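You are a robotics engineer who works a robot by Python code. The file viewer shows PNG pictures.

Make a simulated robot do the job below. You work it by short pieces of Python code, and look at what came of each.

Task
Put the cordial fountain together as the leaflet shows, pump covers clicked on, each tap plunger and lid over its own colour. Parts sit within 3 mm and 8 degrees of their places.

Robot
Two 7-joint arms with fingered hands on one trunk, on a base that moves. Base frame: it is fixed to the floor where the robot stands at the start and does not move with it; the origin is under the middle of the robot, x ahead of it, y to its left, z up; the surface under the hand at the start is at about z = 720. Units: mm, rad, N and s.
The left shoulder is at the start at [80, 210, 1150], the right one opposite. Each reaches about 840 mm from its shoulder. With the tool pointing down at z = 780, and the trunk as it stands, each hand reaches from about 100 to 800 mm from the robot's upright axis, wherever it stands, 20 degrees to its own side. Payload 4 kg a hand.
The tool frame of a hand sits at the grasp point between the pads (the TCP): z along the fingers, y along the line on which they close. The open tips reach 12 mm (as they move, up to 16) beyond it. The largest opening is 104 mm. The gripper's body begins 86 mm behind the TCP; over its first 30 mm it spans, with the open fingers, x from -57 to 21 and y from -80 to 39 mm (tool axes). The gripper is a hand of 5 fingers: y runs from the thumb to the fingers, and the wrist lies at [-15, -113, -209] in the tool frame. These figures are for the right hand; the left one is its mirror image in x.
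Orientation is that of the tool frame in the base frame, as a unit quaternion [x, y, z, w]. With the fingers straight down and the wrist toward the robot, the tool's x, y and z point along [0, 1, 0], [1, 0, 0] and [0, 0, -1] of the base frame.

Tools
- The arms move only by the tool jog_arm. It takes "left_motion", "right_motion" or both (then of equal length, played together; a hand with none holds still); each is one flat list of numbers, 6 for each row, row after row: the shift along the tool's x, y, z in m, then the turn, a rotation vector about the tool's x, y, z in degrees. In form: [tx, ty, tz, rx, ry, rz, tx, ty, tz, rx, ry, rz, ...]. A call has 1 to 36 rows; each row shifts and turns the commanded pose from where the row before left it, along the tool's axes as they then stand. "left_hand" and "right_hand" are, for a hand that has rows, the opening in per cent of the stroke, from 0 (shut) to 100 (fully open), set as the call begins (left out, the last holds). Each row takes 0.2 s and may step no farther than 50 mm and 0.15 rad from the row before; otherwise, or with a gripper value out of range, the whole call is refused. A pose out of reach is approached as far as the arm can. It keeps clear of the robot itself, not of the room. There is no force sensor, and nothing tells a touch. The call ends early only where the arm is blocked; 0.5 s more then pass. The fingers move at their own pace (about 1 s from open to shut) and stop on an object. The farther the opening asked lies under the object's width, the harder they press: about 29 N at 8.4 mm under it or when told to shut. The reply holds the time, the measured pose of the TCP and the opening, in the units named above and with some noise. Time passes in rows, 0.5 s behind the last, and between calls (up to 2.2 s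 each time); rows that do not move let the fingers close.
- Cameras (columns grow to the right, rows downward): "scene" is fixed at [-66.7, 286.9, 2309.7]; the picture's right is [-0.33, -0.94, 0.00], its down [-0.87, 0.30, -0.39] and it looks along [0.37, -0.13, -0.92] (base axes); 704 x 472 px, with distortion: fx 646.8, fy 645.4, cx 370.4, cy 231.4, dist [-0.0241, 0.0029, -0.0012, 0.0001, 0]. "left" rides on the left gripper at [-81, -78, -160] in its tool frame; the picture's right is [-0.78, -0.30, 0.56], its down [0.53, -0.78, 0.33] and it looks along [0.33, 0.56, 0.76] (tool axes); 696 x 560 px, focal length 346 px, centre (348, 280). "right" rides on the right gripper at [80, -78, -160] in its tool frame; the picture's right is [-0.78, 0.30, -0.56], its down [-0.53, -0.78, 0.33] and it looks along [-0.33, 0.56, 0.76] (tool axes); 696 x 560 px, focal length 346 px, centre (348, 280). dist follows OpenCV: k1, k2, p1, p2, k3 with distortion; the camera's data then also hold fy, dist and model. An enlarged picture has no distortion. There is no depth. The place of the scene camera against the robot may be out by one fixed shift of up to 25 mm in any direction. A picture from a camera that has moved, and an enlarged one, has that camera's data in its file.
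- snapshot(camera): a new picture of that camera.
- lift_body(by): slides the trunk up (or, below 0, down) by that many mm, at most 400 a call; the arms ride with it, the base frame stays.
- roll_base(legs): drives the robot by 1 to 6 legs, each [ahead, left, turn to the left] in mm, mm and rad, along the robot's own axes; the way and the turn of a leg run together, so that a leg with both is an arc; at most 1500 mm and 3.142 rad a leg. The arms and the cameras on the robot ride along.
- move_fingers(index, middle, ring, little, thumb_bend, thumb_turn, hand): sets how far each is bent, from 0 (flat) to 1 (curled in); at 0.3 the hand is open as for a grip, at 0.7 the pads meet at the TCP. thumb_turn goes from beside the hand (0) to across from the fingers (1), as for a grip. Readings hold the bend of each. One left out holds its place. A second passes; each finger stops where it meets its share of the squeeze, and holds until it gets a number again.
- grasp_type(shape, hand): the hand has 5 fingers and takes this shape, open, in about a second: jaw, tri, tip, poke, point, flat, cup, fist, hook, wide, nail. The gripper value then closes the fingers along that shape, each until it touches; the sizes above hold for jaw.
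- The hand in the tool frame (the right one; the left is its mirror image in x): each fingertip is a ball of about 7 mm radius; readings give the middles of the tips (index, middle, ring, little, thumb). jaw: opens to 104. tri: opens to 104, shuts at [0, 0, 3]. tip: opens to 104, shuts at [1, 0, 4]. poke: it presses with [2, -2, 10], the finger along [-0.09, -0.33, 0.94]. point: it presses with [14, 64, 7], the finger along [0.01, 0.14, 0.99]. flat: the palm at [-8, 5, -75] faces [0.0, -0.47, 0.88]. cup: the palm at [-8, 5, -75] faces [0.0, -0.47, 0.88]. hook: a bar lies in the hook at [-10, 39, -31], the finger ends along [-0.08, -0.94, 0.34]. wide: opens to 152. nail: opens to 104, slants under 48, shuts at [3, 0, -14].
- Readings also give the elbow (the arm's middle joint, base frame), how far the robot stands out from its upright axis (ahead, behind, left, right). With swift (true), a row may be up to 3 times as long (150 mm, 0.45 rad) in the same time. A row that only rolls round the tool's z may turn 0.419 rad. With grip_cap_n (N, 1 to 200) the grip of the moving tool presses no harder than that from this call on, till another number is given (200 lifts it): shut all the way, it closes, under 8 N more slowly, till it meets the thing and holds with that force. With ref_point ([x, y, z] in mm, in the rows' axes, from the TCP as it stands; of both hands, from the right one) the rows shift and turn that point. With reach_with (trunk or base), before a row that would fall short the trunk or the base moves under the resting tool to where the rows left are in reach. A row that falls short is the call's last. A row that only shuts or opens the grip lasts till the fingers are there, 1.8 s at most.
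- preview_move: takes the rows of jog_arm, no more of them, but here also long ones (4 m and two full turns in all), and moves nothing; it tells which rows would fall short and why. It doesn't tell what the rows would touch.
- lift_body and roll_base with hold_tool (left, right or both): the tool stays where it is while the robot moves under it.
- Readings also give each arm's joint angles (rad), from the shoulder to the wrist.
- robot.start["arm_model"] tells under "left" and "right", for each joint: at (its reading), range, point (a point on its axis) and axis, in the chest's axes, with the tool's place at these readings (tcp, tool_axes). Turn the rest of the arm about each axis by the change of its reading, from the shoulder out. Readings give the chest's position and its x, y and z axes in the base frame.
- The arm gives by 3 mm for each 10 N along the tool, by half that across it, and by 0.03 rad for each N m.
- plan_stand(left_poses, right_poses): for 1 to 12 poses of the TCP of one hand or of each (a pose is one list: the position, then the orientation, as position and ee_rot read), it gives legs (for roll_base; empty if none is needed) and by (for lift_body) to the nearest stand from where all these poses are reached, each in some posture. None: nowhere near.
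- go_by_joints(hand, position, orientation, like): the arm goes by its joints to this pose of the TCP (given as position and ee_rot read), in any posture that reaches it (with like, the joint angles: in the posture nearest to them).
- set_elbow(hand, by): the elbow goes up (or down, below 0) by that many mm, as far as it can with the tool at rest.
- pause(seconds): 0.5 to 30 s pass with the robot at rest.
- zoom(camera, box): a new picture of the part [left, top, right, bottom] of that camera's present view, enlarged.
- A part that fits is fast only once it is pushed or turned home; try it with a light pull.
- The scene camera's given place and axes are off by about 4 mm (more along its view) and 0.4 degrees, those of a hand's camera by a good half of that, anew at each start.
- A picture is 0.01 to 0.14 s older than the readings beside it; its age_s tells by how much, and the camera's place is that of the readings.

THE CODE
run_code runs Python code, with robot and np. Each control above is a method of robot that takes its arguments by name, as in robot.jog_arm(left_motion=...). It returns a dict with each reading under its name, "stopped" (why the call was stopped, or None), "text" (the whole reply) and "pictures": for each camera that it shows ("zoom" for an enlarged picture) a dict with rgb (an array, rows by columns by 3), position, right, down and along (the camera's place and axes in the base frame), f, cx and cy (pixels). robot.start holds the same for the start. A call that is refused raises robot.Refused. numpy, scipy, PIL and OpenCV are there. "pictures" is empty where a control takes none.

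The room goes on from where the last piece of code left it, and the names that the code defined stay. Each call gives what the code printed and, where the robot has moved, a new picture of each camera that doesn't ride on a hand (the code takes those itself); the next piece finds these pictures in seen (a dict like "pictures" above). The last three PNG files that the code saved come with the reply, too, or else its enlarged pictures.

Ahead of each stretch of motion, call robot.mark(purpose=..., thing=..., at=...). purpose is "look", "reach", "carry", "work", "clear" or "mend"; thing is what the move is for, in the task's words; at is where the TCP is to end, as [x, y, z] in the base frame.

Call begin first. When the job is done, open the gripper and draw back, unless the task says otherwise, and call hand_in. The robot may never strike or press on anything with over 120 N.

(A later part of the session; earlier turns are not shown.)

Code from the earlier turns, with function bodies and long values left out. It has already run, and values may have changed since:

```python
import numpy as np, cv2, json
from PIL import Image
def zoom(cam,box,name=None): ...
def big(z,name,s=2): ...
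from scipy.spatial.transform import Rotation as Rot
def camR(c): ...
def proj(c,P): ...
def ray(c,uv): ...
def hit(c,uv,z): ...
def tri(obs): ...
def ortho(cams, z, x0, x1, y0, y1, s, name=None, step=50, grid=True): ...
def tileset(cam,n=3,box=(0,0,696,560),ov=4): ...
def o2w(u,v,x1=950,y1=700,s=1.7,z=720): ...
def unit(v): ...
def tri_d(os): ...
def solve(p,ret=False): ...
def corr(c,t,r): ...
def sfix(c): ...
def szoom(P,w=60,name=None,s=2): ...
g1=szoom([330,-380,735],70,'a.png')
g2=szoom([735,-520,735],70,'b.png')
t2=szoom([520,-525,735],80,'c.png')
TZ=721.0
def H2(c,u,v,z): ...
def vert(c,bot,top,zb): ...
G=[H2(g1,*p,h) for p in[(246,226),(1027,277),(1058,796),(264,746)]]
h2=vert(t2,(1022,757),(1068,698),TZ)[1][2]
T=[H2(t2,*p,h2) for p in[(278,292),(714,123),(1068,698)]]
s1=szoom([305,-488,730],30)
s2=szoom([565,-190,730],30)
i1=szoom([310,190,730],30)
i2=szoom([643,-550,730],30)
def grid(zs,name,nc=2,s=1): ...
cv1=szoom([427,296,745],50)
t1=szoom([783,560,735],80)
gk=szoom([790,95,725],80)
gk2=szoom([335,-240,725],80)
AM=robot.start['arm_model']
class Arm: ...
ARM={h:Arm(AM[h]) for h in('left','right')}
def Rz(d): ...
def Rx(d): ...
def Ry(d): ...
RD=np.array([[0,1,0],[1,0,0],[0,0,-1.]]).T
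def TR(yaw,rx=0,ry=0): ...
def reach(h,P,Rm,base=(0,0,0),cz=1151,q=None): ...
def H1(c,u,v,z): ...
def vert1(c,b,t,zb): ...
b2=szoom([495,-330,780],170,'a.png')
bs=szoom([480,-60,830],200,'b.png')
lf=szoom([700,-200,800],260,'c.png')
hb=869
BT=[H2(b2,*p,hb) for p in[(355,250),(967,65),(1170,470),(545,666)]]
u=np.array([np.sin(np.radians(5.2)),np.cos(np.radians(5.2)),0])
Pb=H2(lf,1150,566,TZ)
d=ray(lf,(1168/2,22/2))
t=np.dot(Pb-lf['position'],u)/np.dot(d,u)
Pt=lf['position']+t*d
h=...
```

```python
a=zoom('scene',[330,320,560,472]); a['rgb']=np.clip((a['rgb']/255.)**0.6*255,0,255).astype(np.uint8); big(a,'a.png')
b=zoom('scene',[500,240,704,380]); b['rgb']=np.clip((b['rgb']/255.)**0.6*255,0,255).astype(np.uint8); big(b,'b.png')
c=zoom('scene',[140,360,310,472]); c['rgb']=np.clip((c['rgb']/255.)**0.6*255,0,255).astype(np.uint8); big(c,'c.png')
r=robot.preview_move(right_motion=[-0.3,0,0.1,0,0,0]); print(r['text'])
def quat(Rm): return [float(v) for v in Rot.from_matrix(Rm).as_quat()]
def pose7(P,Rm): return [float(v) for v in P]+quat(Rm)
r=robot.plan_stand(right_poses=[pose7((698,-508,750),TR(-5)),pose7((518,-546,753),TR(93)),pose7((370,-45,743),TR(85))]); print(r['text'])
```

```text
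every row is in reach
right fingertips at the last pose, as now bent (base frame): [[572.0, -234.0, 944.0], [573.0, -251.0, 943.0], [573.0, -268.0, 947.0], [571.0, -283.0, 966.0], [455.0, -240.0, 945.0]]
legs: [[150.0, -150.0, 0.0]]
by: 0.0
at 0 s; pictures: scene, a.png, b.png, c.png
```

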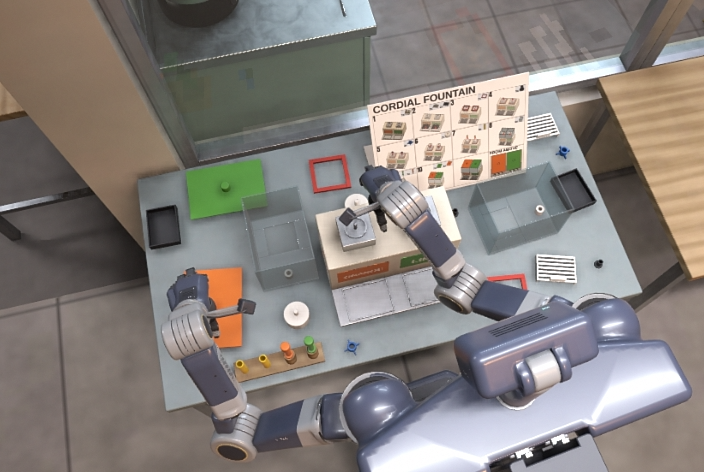

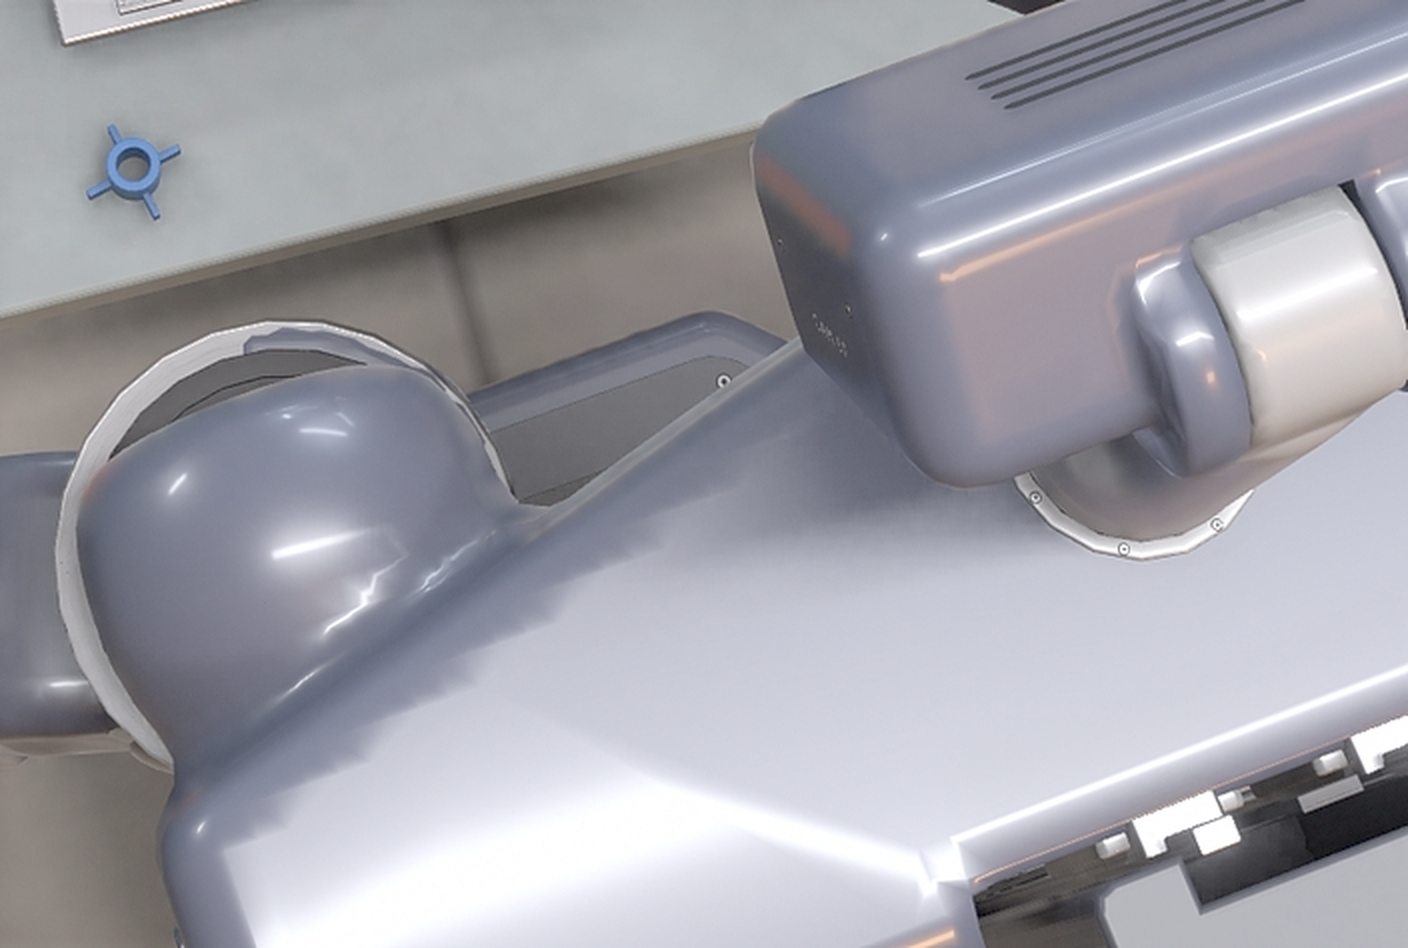

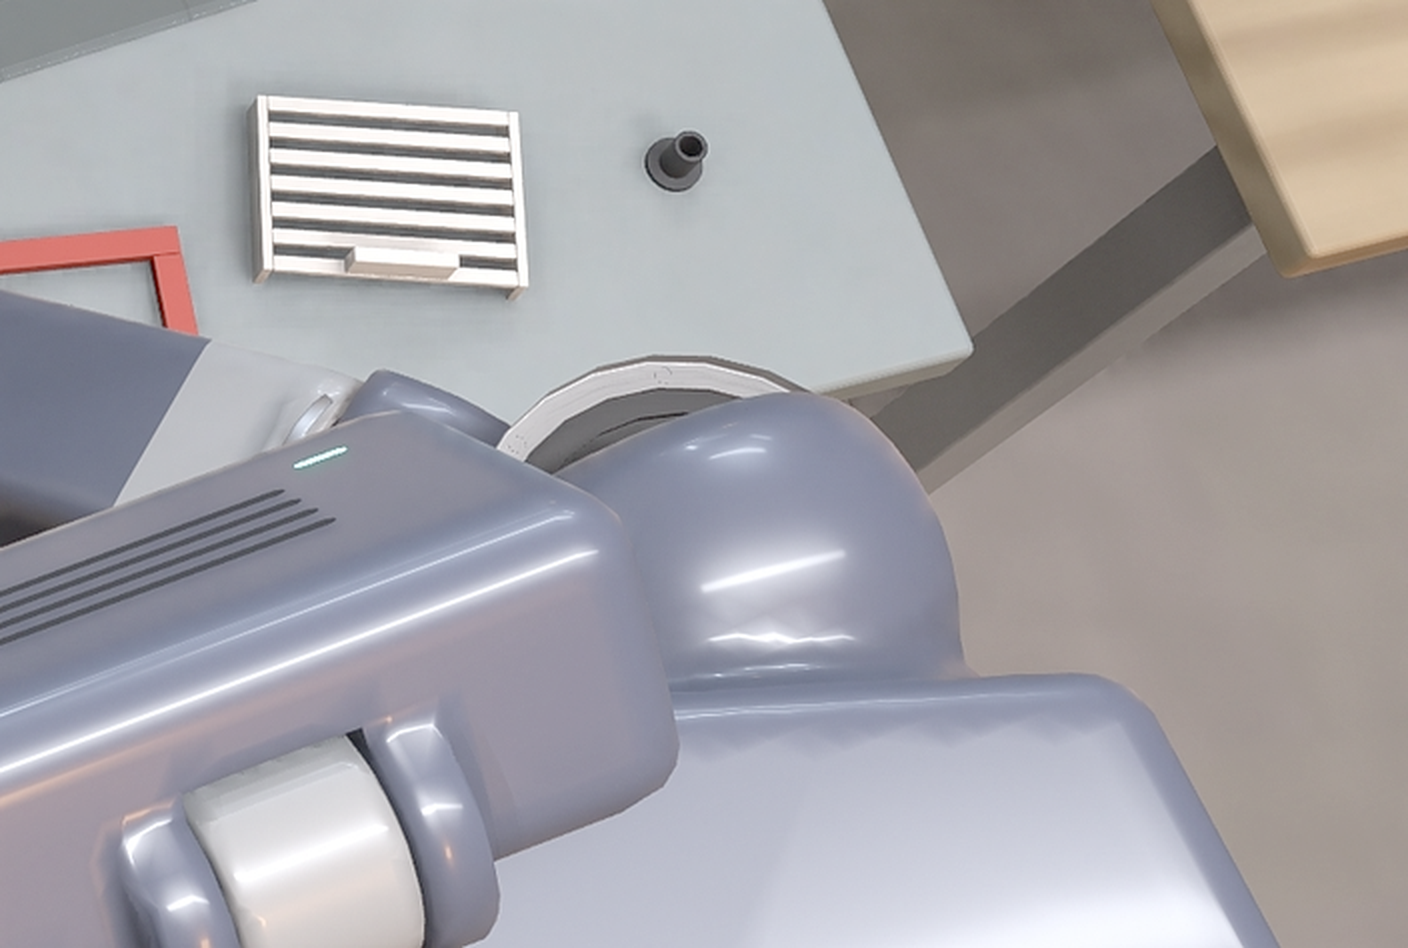

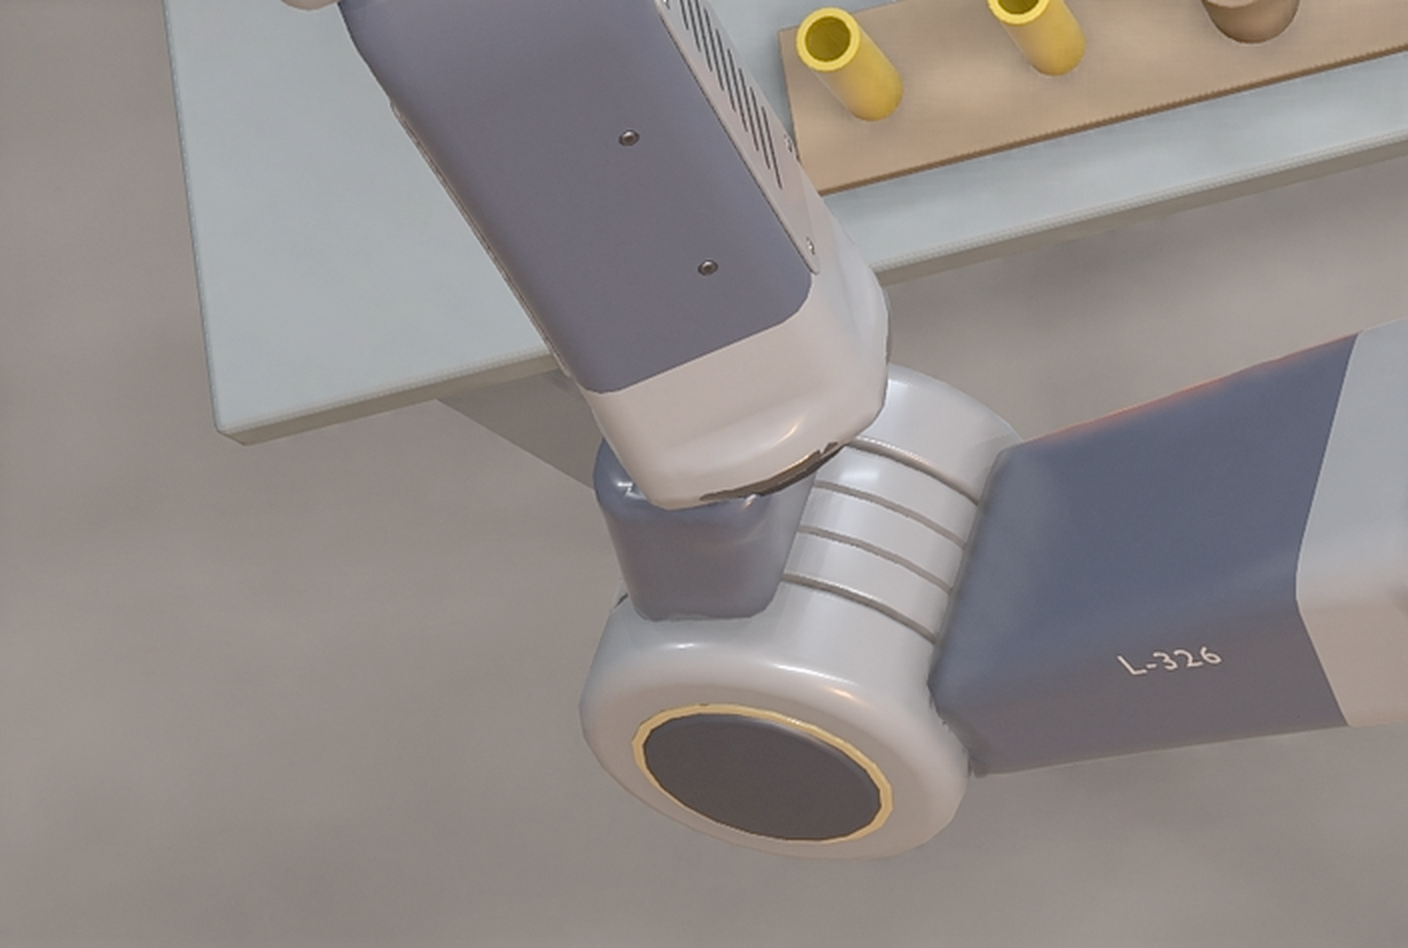

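```python
from scipy.spatial.transform import Slerp
ST=dict(robot.start)
def upd(r):
    for k,v in r.items():
        if k not in('pictures','text'): ST[k]=v
    if r.get('stopped'): print('STOPPED:',r['stopped'])
    ST['text']=r.get('text'); return r
def cur(h): return np.array(ST[h+'_position'],float),Rot.from_quat(ST[h+'_ee_rot']).as_matrix()
def ypr(Rm):
    # yaw, rx, ry as in TR
    a=Rot.from_matrix(Rm@RD.T).as_euler('ZYX',degrees=True); return np.array([a[0],a[1],a[2]])
def show(*hs):
    for h in hs or('left','right'):
        P,Rm=cur(h); print(h,P,'ypr',ypr(Rm),'open',ST[h+'_opening'],ST[h+'_shape'],'elbow',ST[h+'_elbow'],'q',ST[h+'_joint angles'])
    print('t',ST['time'],'base',ST['robot x, y, heading'],'chest z',ST['chest position'][2])
def plan(start,wps,v=44,w=0.135,blend=60,v0=14,v1=6,acc=14):
    pts=[start]+[(np.array(p[0],float),p[1]) for p in wps]
    L=[max(np.linalg.norm(pts[i+1][0]-pts[i][0]),np.linalg.norm(Rot.from_matrix(pts[i][1].T@pts[i+1][1]).as_rotvec())*v/w,1e-3) for i in range(len(pts)-1)]
    def seg(i,t):
        a,b=pts[i],pts[i+1]; return a[0]+(b[0]-a[0])*t, a[1]@Rot.from_rotvec(Rot.from_matrix(a[1].T@b[1]).as_rotvec()*t).as_matrix()
    def mix(a,b,t): return a[0]+(b[0]-a[0])*t, a[1]@Rot.from_rotvec(Rot.from_matrix(a[1].T@b[1]).as_rotvec()*t).as_matrix()
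    bl=[0]+[min((wps[i][2] if len(wps[i])>2 else blend),.5*L[i],.5*L[i+1]) for i in range(len(L)-1)]+[0]
    dense=[]
    for i in range(len(L)):
        t0,t1=bl[i]/L[i],1-bl[i+1]/L[i]
        for t in np.linspace(t0,t1,max(2,int((t1-t0)*L[i]/4)+2)): dense.append(seg(i,t))
        if bl[i+1]>0:
            a=seg(i,t1); c=seg(i+1,bl[i+1]/L[i+1]); b=pts[i+1]
            for t in np.linspace(0,1,14)[1:-1]: dense.append(mix(mix(a,b,t),mix(b,c,t),t))
    s=[0]
    for a,b in zip(dense[:-1],dense[1:]): s.append(s[-1]+max(np.linalg.norm(b[0]-a[0]),np.linalg.norm(Rot.from_matrix(a[1].T@b[1]).as_rotvec())*v/w,1e-9))
    s=np.array(s); T=s[-1]
    n=1
    while True:
        k=np.arange(n); st=np.minimum(v,np.minimum(v0+acc*k,v1+acc*0.75*(n-1-k)))
        if st.sum()>=T: break
        n+=1
    ss=np.cumsum(st)*T/st.sum(); out=[]
    for x in ss:
        j=min(max(np.searchsorted(s,x)-1,0),len(s)-2); out.append(mix(dense[j],dense[j+1],np.clip((x-s[j])/(s[j+1]-s[j]),0,1)))
    out[-1]=pts[-1]; return out
def rows_of(start,poses):
    rows=[]; a=start
    for b in poses:
        rows.append(list(a[1].T@(b[0]-a[0])/1000)+list(np.degrees(Rot.from_matrix(a[1].T@b[1]).as_rotvec()))); a=b
    return np.array(rows,float)
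# ---- clearance model
OB={}
def box(n,c,size,yaw=0,Rm=None): OB[n]=('b',np.array(c,float),np.array(size,float)/2,Rz(yaw) if Rm is None else Rm)
def cyl(n,x,y,r,z0,z1): OB[n]=('c',np.array([x,y,(z0+z1)/2]),r,(z1-z0)/2)
def sd(o,P):
    if o[0]=='b': q=np.abs((P-o[1])@o[3])-o[2]
    else: d=P-o[1]; q=np.stack([np.hypot(d[:,0],d[:,1])-o[2],np.abs(d[:,2])-o[3]],1)
    return np.linalg.norm(np.maximum(q,0),axis=1)+np.minimum(q.max(1),0)
BY=-5.4; BC=np.array([522.9,25.6])
def B(u,v,z): return np.r_[BC,z]+Rz(BY)@np.array([u,v,0.])
box('table',(572,15,700),(640,1220,42),-5.2); box('base',B(0,0,800),(147,326,158),BY); box('plate',B(-123,0,725),(100,326,12),BY)
for n,v in(('L',77.5),('R',-77.5)):
    box('seat'+n,B(2,v,895),(78,78,32),BY); p=B(2,v,0); cyl('pin'+n,p[0],p[1],4,911,936)
box('bowl1',(613,277,795),(202,145,148),-5.3); box('bowl2',(492.5,-326,795),(145,202,148),-0.9)
box('leaflet',(708,-221,851),(6,418,302),Rm=Rz(-5.3)@Ry(29.5)); box('leaffoot',(730,-225,790),(190,400,138),-5.3); del OB['leaffoot']
box('window',(945,0,1200),(20,1400,1000),-5.2)
cyl('cover1',427,296,32,721,775); cyl('cover2',661,59,32,721,775)
cyl('tube1',339,455,9,721,806); cyl('tube2',334,400,9,721,806); cyl('plO',328,341,13,721,868); cyl('plG',323,286,13,721,868)
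cyl('imp1',308.4,192.3,21,721,738); cyl('imp2',638,-546,21,721,738); cyl('sl1',303,-485,11,721,743); cyl('sl2',563,-185,11,721,743)
box('lidG',(834,375,737),(146,206,32),-8); box('lidO',(519,492,737),(206,146,32),-15)
def hand_spheres(h,tips=None):
    m=1 if h=='right' else -1
    tp=np.array(ST[h+'_fingertips'] if tips is None else tips,float)*[m,1,1]
    S=[(-15,-113,-209,44),(-15,-85,-172,37),(-15,-62,-140,36),(80,-78,-160,20),(86,-86,-172,18),(55,-84,-165,10),(30,-84,-168,10),(2,-45,-98,22)]
    for x in(-38,-18,2): S+=[(x,-35,-122,21),(x,-10,-108,21),(x,15,-92,21)]
    for i,x in enumerate((6,-11,-28,-45)):
        k=np.array([x,25,-80.]); t=tp[i]; mid=(k+t)/2+np.array([0,1,0])*max(4,(60-t[1])*.35)
        S+=[(*mid,10),(*(mid+t)/2,9),(*t,7.3),(*(mid+k)/2,11)]
    k=np.array([2,-45,-85.]); t=tp[4]; mid=(k+t)/2+np.array([0,-1,0])*max(2,(60+t[1])*.15)
    S+=[(*mid,12),(*(mid+t)/2,10),(*t,7.5),(*(mid+k)/2,17)]
    S=np.array(S,float); S[:,0]*=m; return S
def chest(base=None,cz=None):
    if base is None and cz is None: return np.array(ST['chest position'],float),np.array(ST['chest axes'],float).T
    b=base if base is not None else (*ST['robot x, y, heading'][:2],np.degrees(ST['robot x, y, heading'][2]))
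    return np.array([b[0],b[1],cz or ST['chest position'][2]],float),Rz(b[2])
def check(h,poses,q=None,base=None,cz=None,skip=(),tips=None,held=None,thr=25,verbose=True):
    c,Rb=chest(base,cz); q=np.array(ST[h+'_joint angles']) if q is None else q; HS=hand_spheres(h,tips); worst={}; emax=0; qs=[]
    for i,(P,Rm) in enumerate(poses):
        q,e,a=ARM[h].ik(Rb.T@(P-c),Rb.T@Rm,q); emax=max(emax,e+a*3); qs.append(q)
        ps=ARM[h].fk(q,True)[2]@Rb.T+c
        parts={'hand':(HS[:,:3]@Rm.T+P,HS[:,3]),'fore':(np.array([ps[4]+(ps[5]-ps[4])*t for t in np.linspace(0,1,8)]),np.full(8,38.)),
               'elbow':(np.array([ps[3],(ps[3]+ps[4])/2]),np.array([62.,45])),'upper':(np.array([ps[1]+(ps[3]-ps[1])*t for t in np.linspace(.2,1,6)]),np.full(6,50.))}
        if held is not None: parts['held']=(held[:,:3]@Rm.T+P,held[:,3])
        for pn,(pp,rr) in parts.items():
            for n,o in OB.items():
                if n in skip: continue
                d=sd(o,pp)-rr; j=d.argmin()
                if d[j]<worst.get((pn,n),(thr,))[0]: worst[(pn,n)]=(round(float(d[j]),1),i,int(j))
    if verbose: print(h,len(poses),'rows; ik err',round(emax,1),'q_end',q,'elbow',ps[3].round(),'near',{f'{a}/{b}':v for (a,b),v in worst.items()})
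    return q
CMD={}
def jog(L=None,R=None,lh=None,rh=None,cap=None,frm=None,dry=False,**kw):
    P={'left':L,'right':R}; rows={h:rows_of((frm or {}).get(h) or cur(h),p) for h,p in P.items() if p is not None}
    n=max(len(r) for r in rows.values())
    rows={h:np.vstack([r,np.zeros((n-len(r),6))]) for h,r in rows.items()}
    for k in range(0,n,36):
        a={h+'_motion':[float(x) for x in r[k:k+36].ravel()] for h,r in rows.items()}
        if dry: print(robot.preview_move(**a)['text']); return
        if k==0:
            if lh is not None: a['left_hand']=float(lh)
            if rh is not None: a['right_hand']=float(rh)
            if cap is not None: a['grip_cap_n']=float(cap)
        r=upd(robot.jog_arm(**a,**kw))
        if r.get('stopped'): break
    for h,p in P.items():
        if p is not None: 
            CMD[h]=p[-1]; e=cur(h)[0]-p[-1][0]
            print(h,'at',cur(h)[0],'err',e,'rot err',np.degrees(Rot.from_matrix(cur(h)[1]@p[-1][1].T).as_rotvec()),'open',ST[h+'_opening'])
    return r
def mark(p,t,at): robot.mark(purpose=p,thing=t,at=[float(x) for x in at])
base=(30,-200,0)
st=(cur('right')[0]+[30,-200,0],cur('right')[1])
p1=plan(st,[((660,-500,930),TR(-5)),((698,-508,800),TR(-5)),((698,-508,750),TR(-5))])
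q=check('right',p1,base=base)
p2=plan(p1[-1],[((698,-508,800),TR(-5)),((518,-546,790),TR(93)),((518,-546,753),TR(93))]); q=check('right',p2,q=q,base=base)
p3=plan(p2[-1],[((518,-546,820),TR(93)),((518,-495,800),TR(3)),((518,-492,735),TR(3))]); q=check('right',p3,q=q,base=base)
p4=plan(p3[-1],[((518,-500,790),TR(3)),((340,-490,800),TR(20)),((330,-200,800),TR(70)),((368,-45,790),TR(85)),((368,-45,745),TR(85))]); q=check('right',p4,q=q,base=base)
```

```text
right 17 rows; ik err 0.1 q_end [ 0.08  0.75  0.28  0.91 -0.04 -1.01 -0.25] elbow [ 300. -421.  918.] near {'hand/table': (17.3, 16, 23), 'hand/imp2': (16.9, 16, 35)}
right 18 rows; ik err 0.1 q_end [ 0.61  0.79 -0.21  0.85  0.74 -1.92 -1.96] elbow [ 270. -529.  925.] near {'hand/imp2': (25.0, 0, 35), 'hand/table': (20.3, 17, 23)}
right 17 rows; ik err 0.1 q_end [ 0.66  0.17 -0.38  1.66  0.27 -1.21 -0.34] elbow [ 130. -437.  851.] near {'hand/table': (2.3, 16, 23), 'hand/bowl2': (6.0, 16, 3)}
right 19 rows; ik err 0.1 q_end [-0.03  0.52 -1.05  1.49  0.7  -1.15 -0.41] elbow [ 249. -424.  884.] near {'hand/table': (12.3, 18, 23), 'hand/bowl2': (3.9, 7, 31), 'hand/base': (14.8, 17, 8), 'hand/plate': (2.3, 18, 23)}
at 0 s; pictures: none, as the robot has not moved
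```

```python
mark('reach','drip grille',(698,-508,800))
upd(robot.roll_base(legs=[[30,-200,0]])); show()
upd(robot.grasp_type(shape='tri',hand='right')); print(ST['right_fingertips'],ST['right_bend'],ST['right_opening'])
p1=plan(cur('right'),[((670,-500,920),TR(-5),120),((698,-508,795),TR(-5))]); check('right',p1)
jog(R=p1,dry=True)
```

```text
left [ 430.6  254.9 1071.5] ypr [-0.    0.16 -0.16] open 103.6 jaw elbow [181.9, 270.8, 1010.4] q [1.26, 1.15, -0.447, 1.751, 1.082, -2.011, -0.065]
right [ 545.  -136.4 1047.9] ypr [ 0.08  0.08 -0.08] open 103.4 jaw elbow [319.3, -252.0, 996.1] q [-0.634, 1.101, -0.056, 1.447, -0.368, -1.995, 0.424]
t 1.9 base [31.4, -195.6, 0.0] chest z 1151.8
[[9.2, 57.9, 3.0], [-9.1, 59.1, 4.3], [-24.8, -8.6, -51.1], [-35.7, -9.5, -55.1], [-0.2, -59.1, 1.4]] [0.31, 0.3, 0.92, 0.92, 0.3, 0.97] 101.9
right 15 rows; ik err 0.1 q_end [ 0.09  0.79  0.25  1.   -0.04 -1.14 -0.24] elbow [ 309. -421.  925.] near {'hand/leaflet': (14.5, 8, 19)}
every row is in reach
right fingertips at the last pose, as now bent (base frame): [[756.0, -505.0, 791.0], [755.0, -523.0, 790.0], [687.0, -533.0, 845.0], [684.0, -544.0, 850.0], [638.0, -503.0, 792.0]]
at 3 s; pictures: scene
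```

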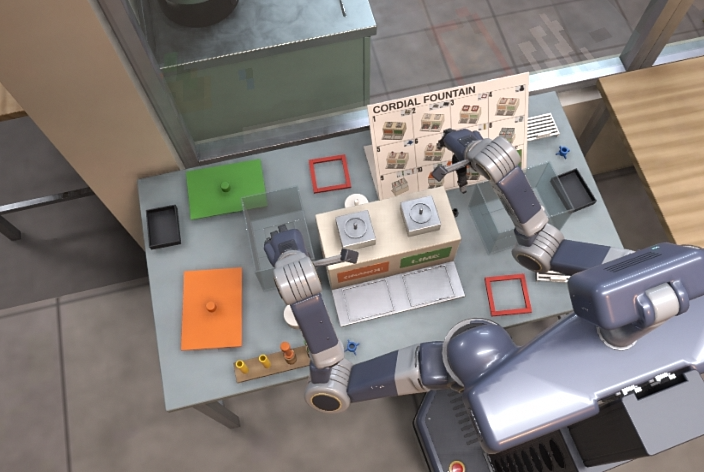

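```python
def hzoom(h,box,name=None,s=2):
    z=zoom(h,box); z['hand']=h; z['tcp']=cur(h)
    if name: big(z,name,s)
    return z
def snap(h,name=None,s=2):
    r=robot.snapshot(camera=h); z=r['pictures'][h]; z['hand']=h
    if h!='scene': z['tcp']=cur(h)
    if name: big(z,name,s)
    return z
S1=[zoom('scene',[u,v,u+118,v+79]) for v in range(130,380,70) for u in range(135,560,105)]
L1=tileset('left',4); R1=tileset('right',4); POSE1={h:cur(h) for h in('left','right')}
l=snap('left','b.png'); r=snap('right','c.png')
p1=plan(cur('right'),[((655,-515,940),TR(-5),110),((698,-508,795),TR(-5))]); check('right',p1)
jog(R=p1,rh=32); show('right'); print(ST['right_fingertips'])
r2=snap('right','a.png')
```

```text
right 16 rows; ik err 0.1 q_end [ 0.08  0.79  0.28  1.   -0.05 -1.14 -0.25] elbow [ 309. -418.  926.] near {}
right at [ 696.7 -507.5  794.5] err [-1.3  0.5 -0.5] rot err [-0.25 -0.07  0.22] open 33.9
right [ 696.7 -507.5  794.5] ypr [-4.78 -0.09 -0.24] open 33.9 tri elbow [306.6, -422.1, 922.5] q [0.099, 0.777, 0.244, 1.016, -0.03, -1.143, -0.243]
t 7.1 base [31.5, -195.7, 0.0] chest z 1151.7
[[9.8, 24.0, 3.6], [-8.9, 22.9, 4.1], [-25.4, -6.7, -54.7], [-35.7, -7.7, -61.3], [0.0, -24.7, 3.2]]
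at 7 s; pictures: scene, b.png, c.png, a.png
```

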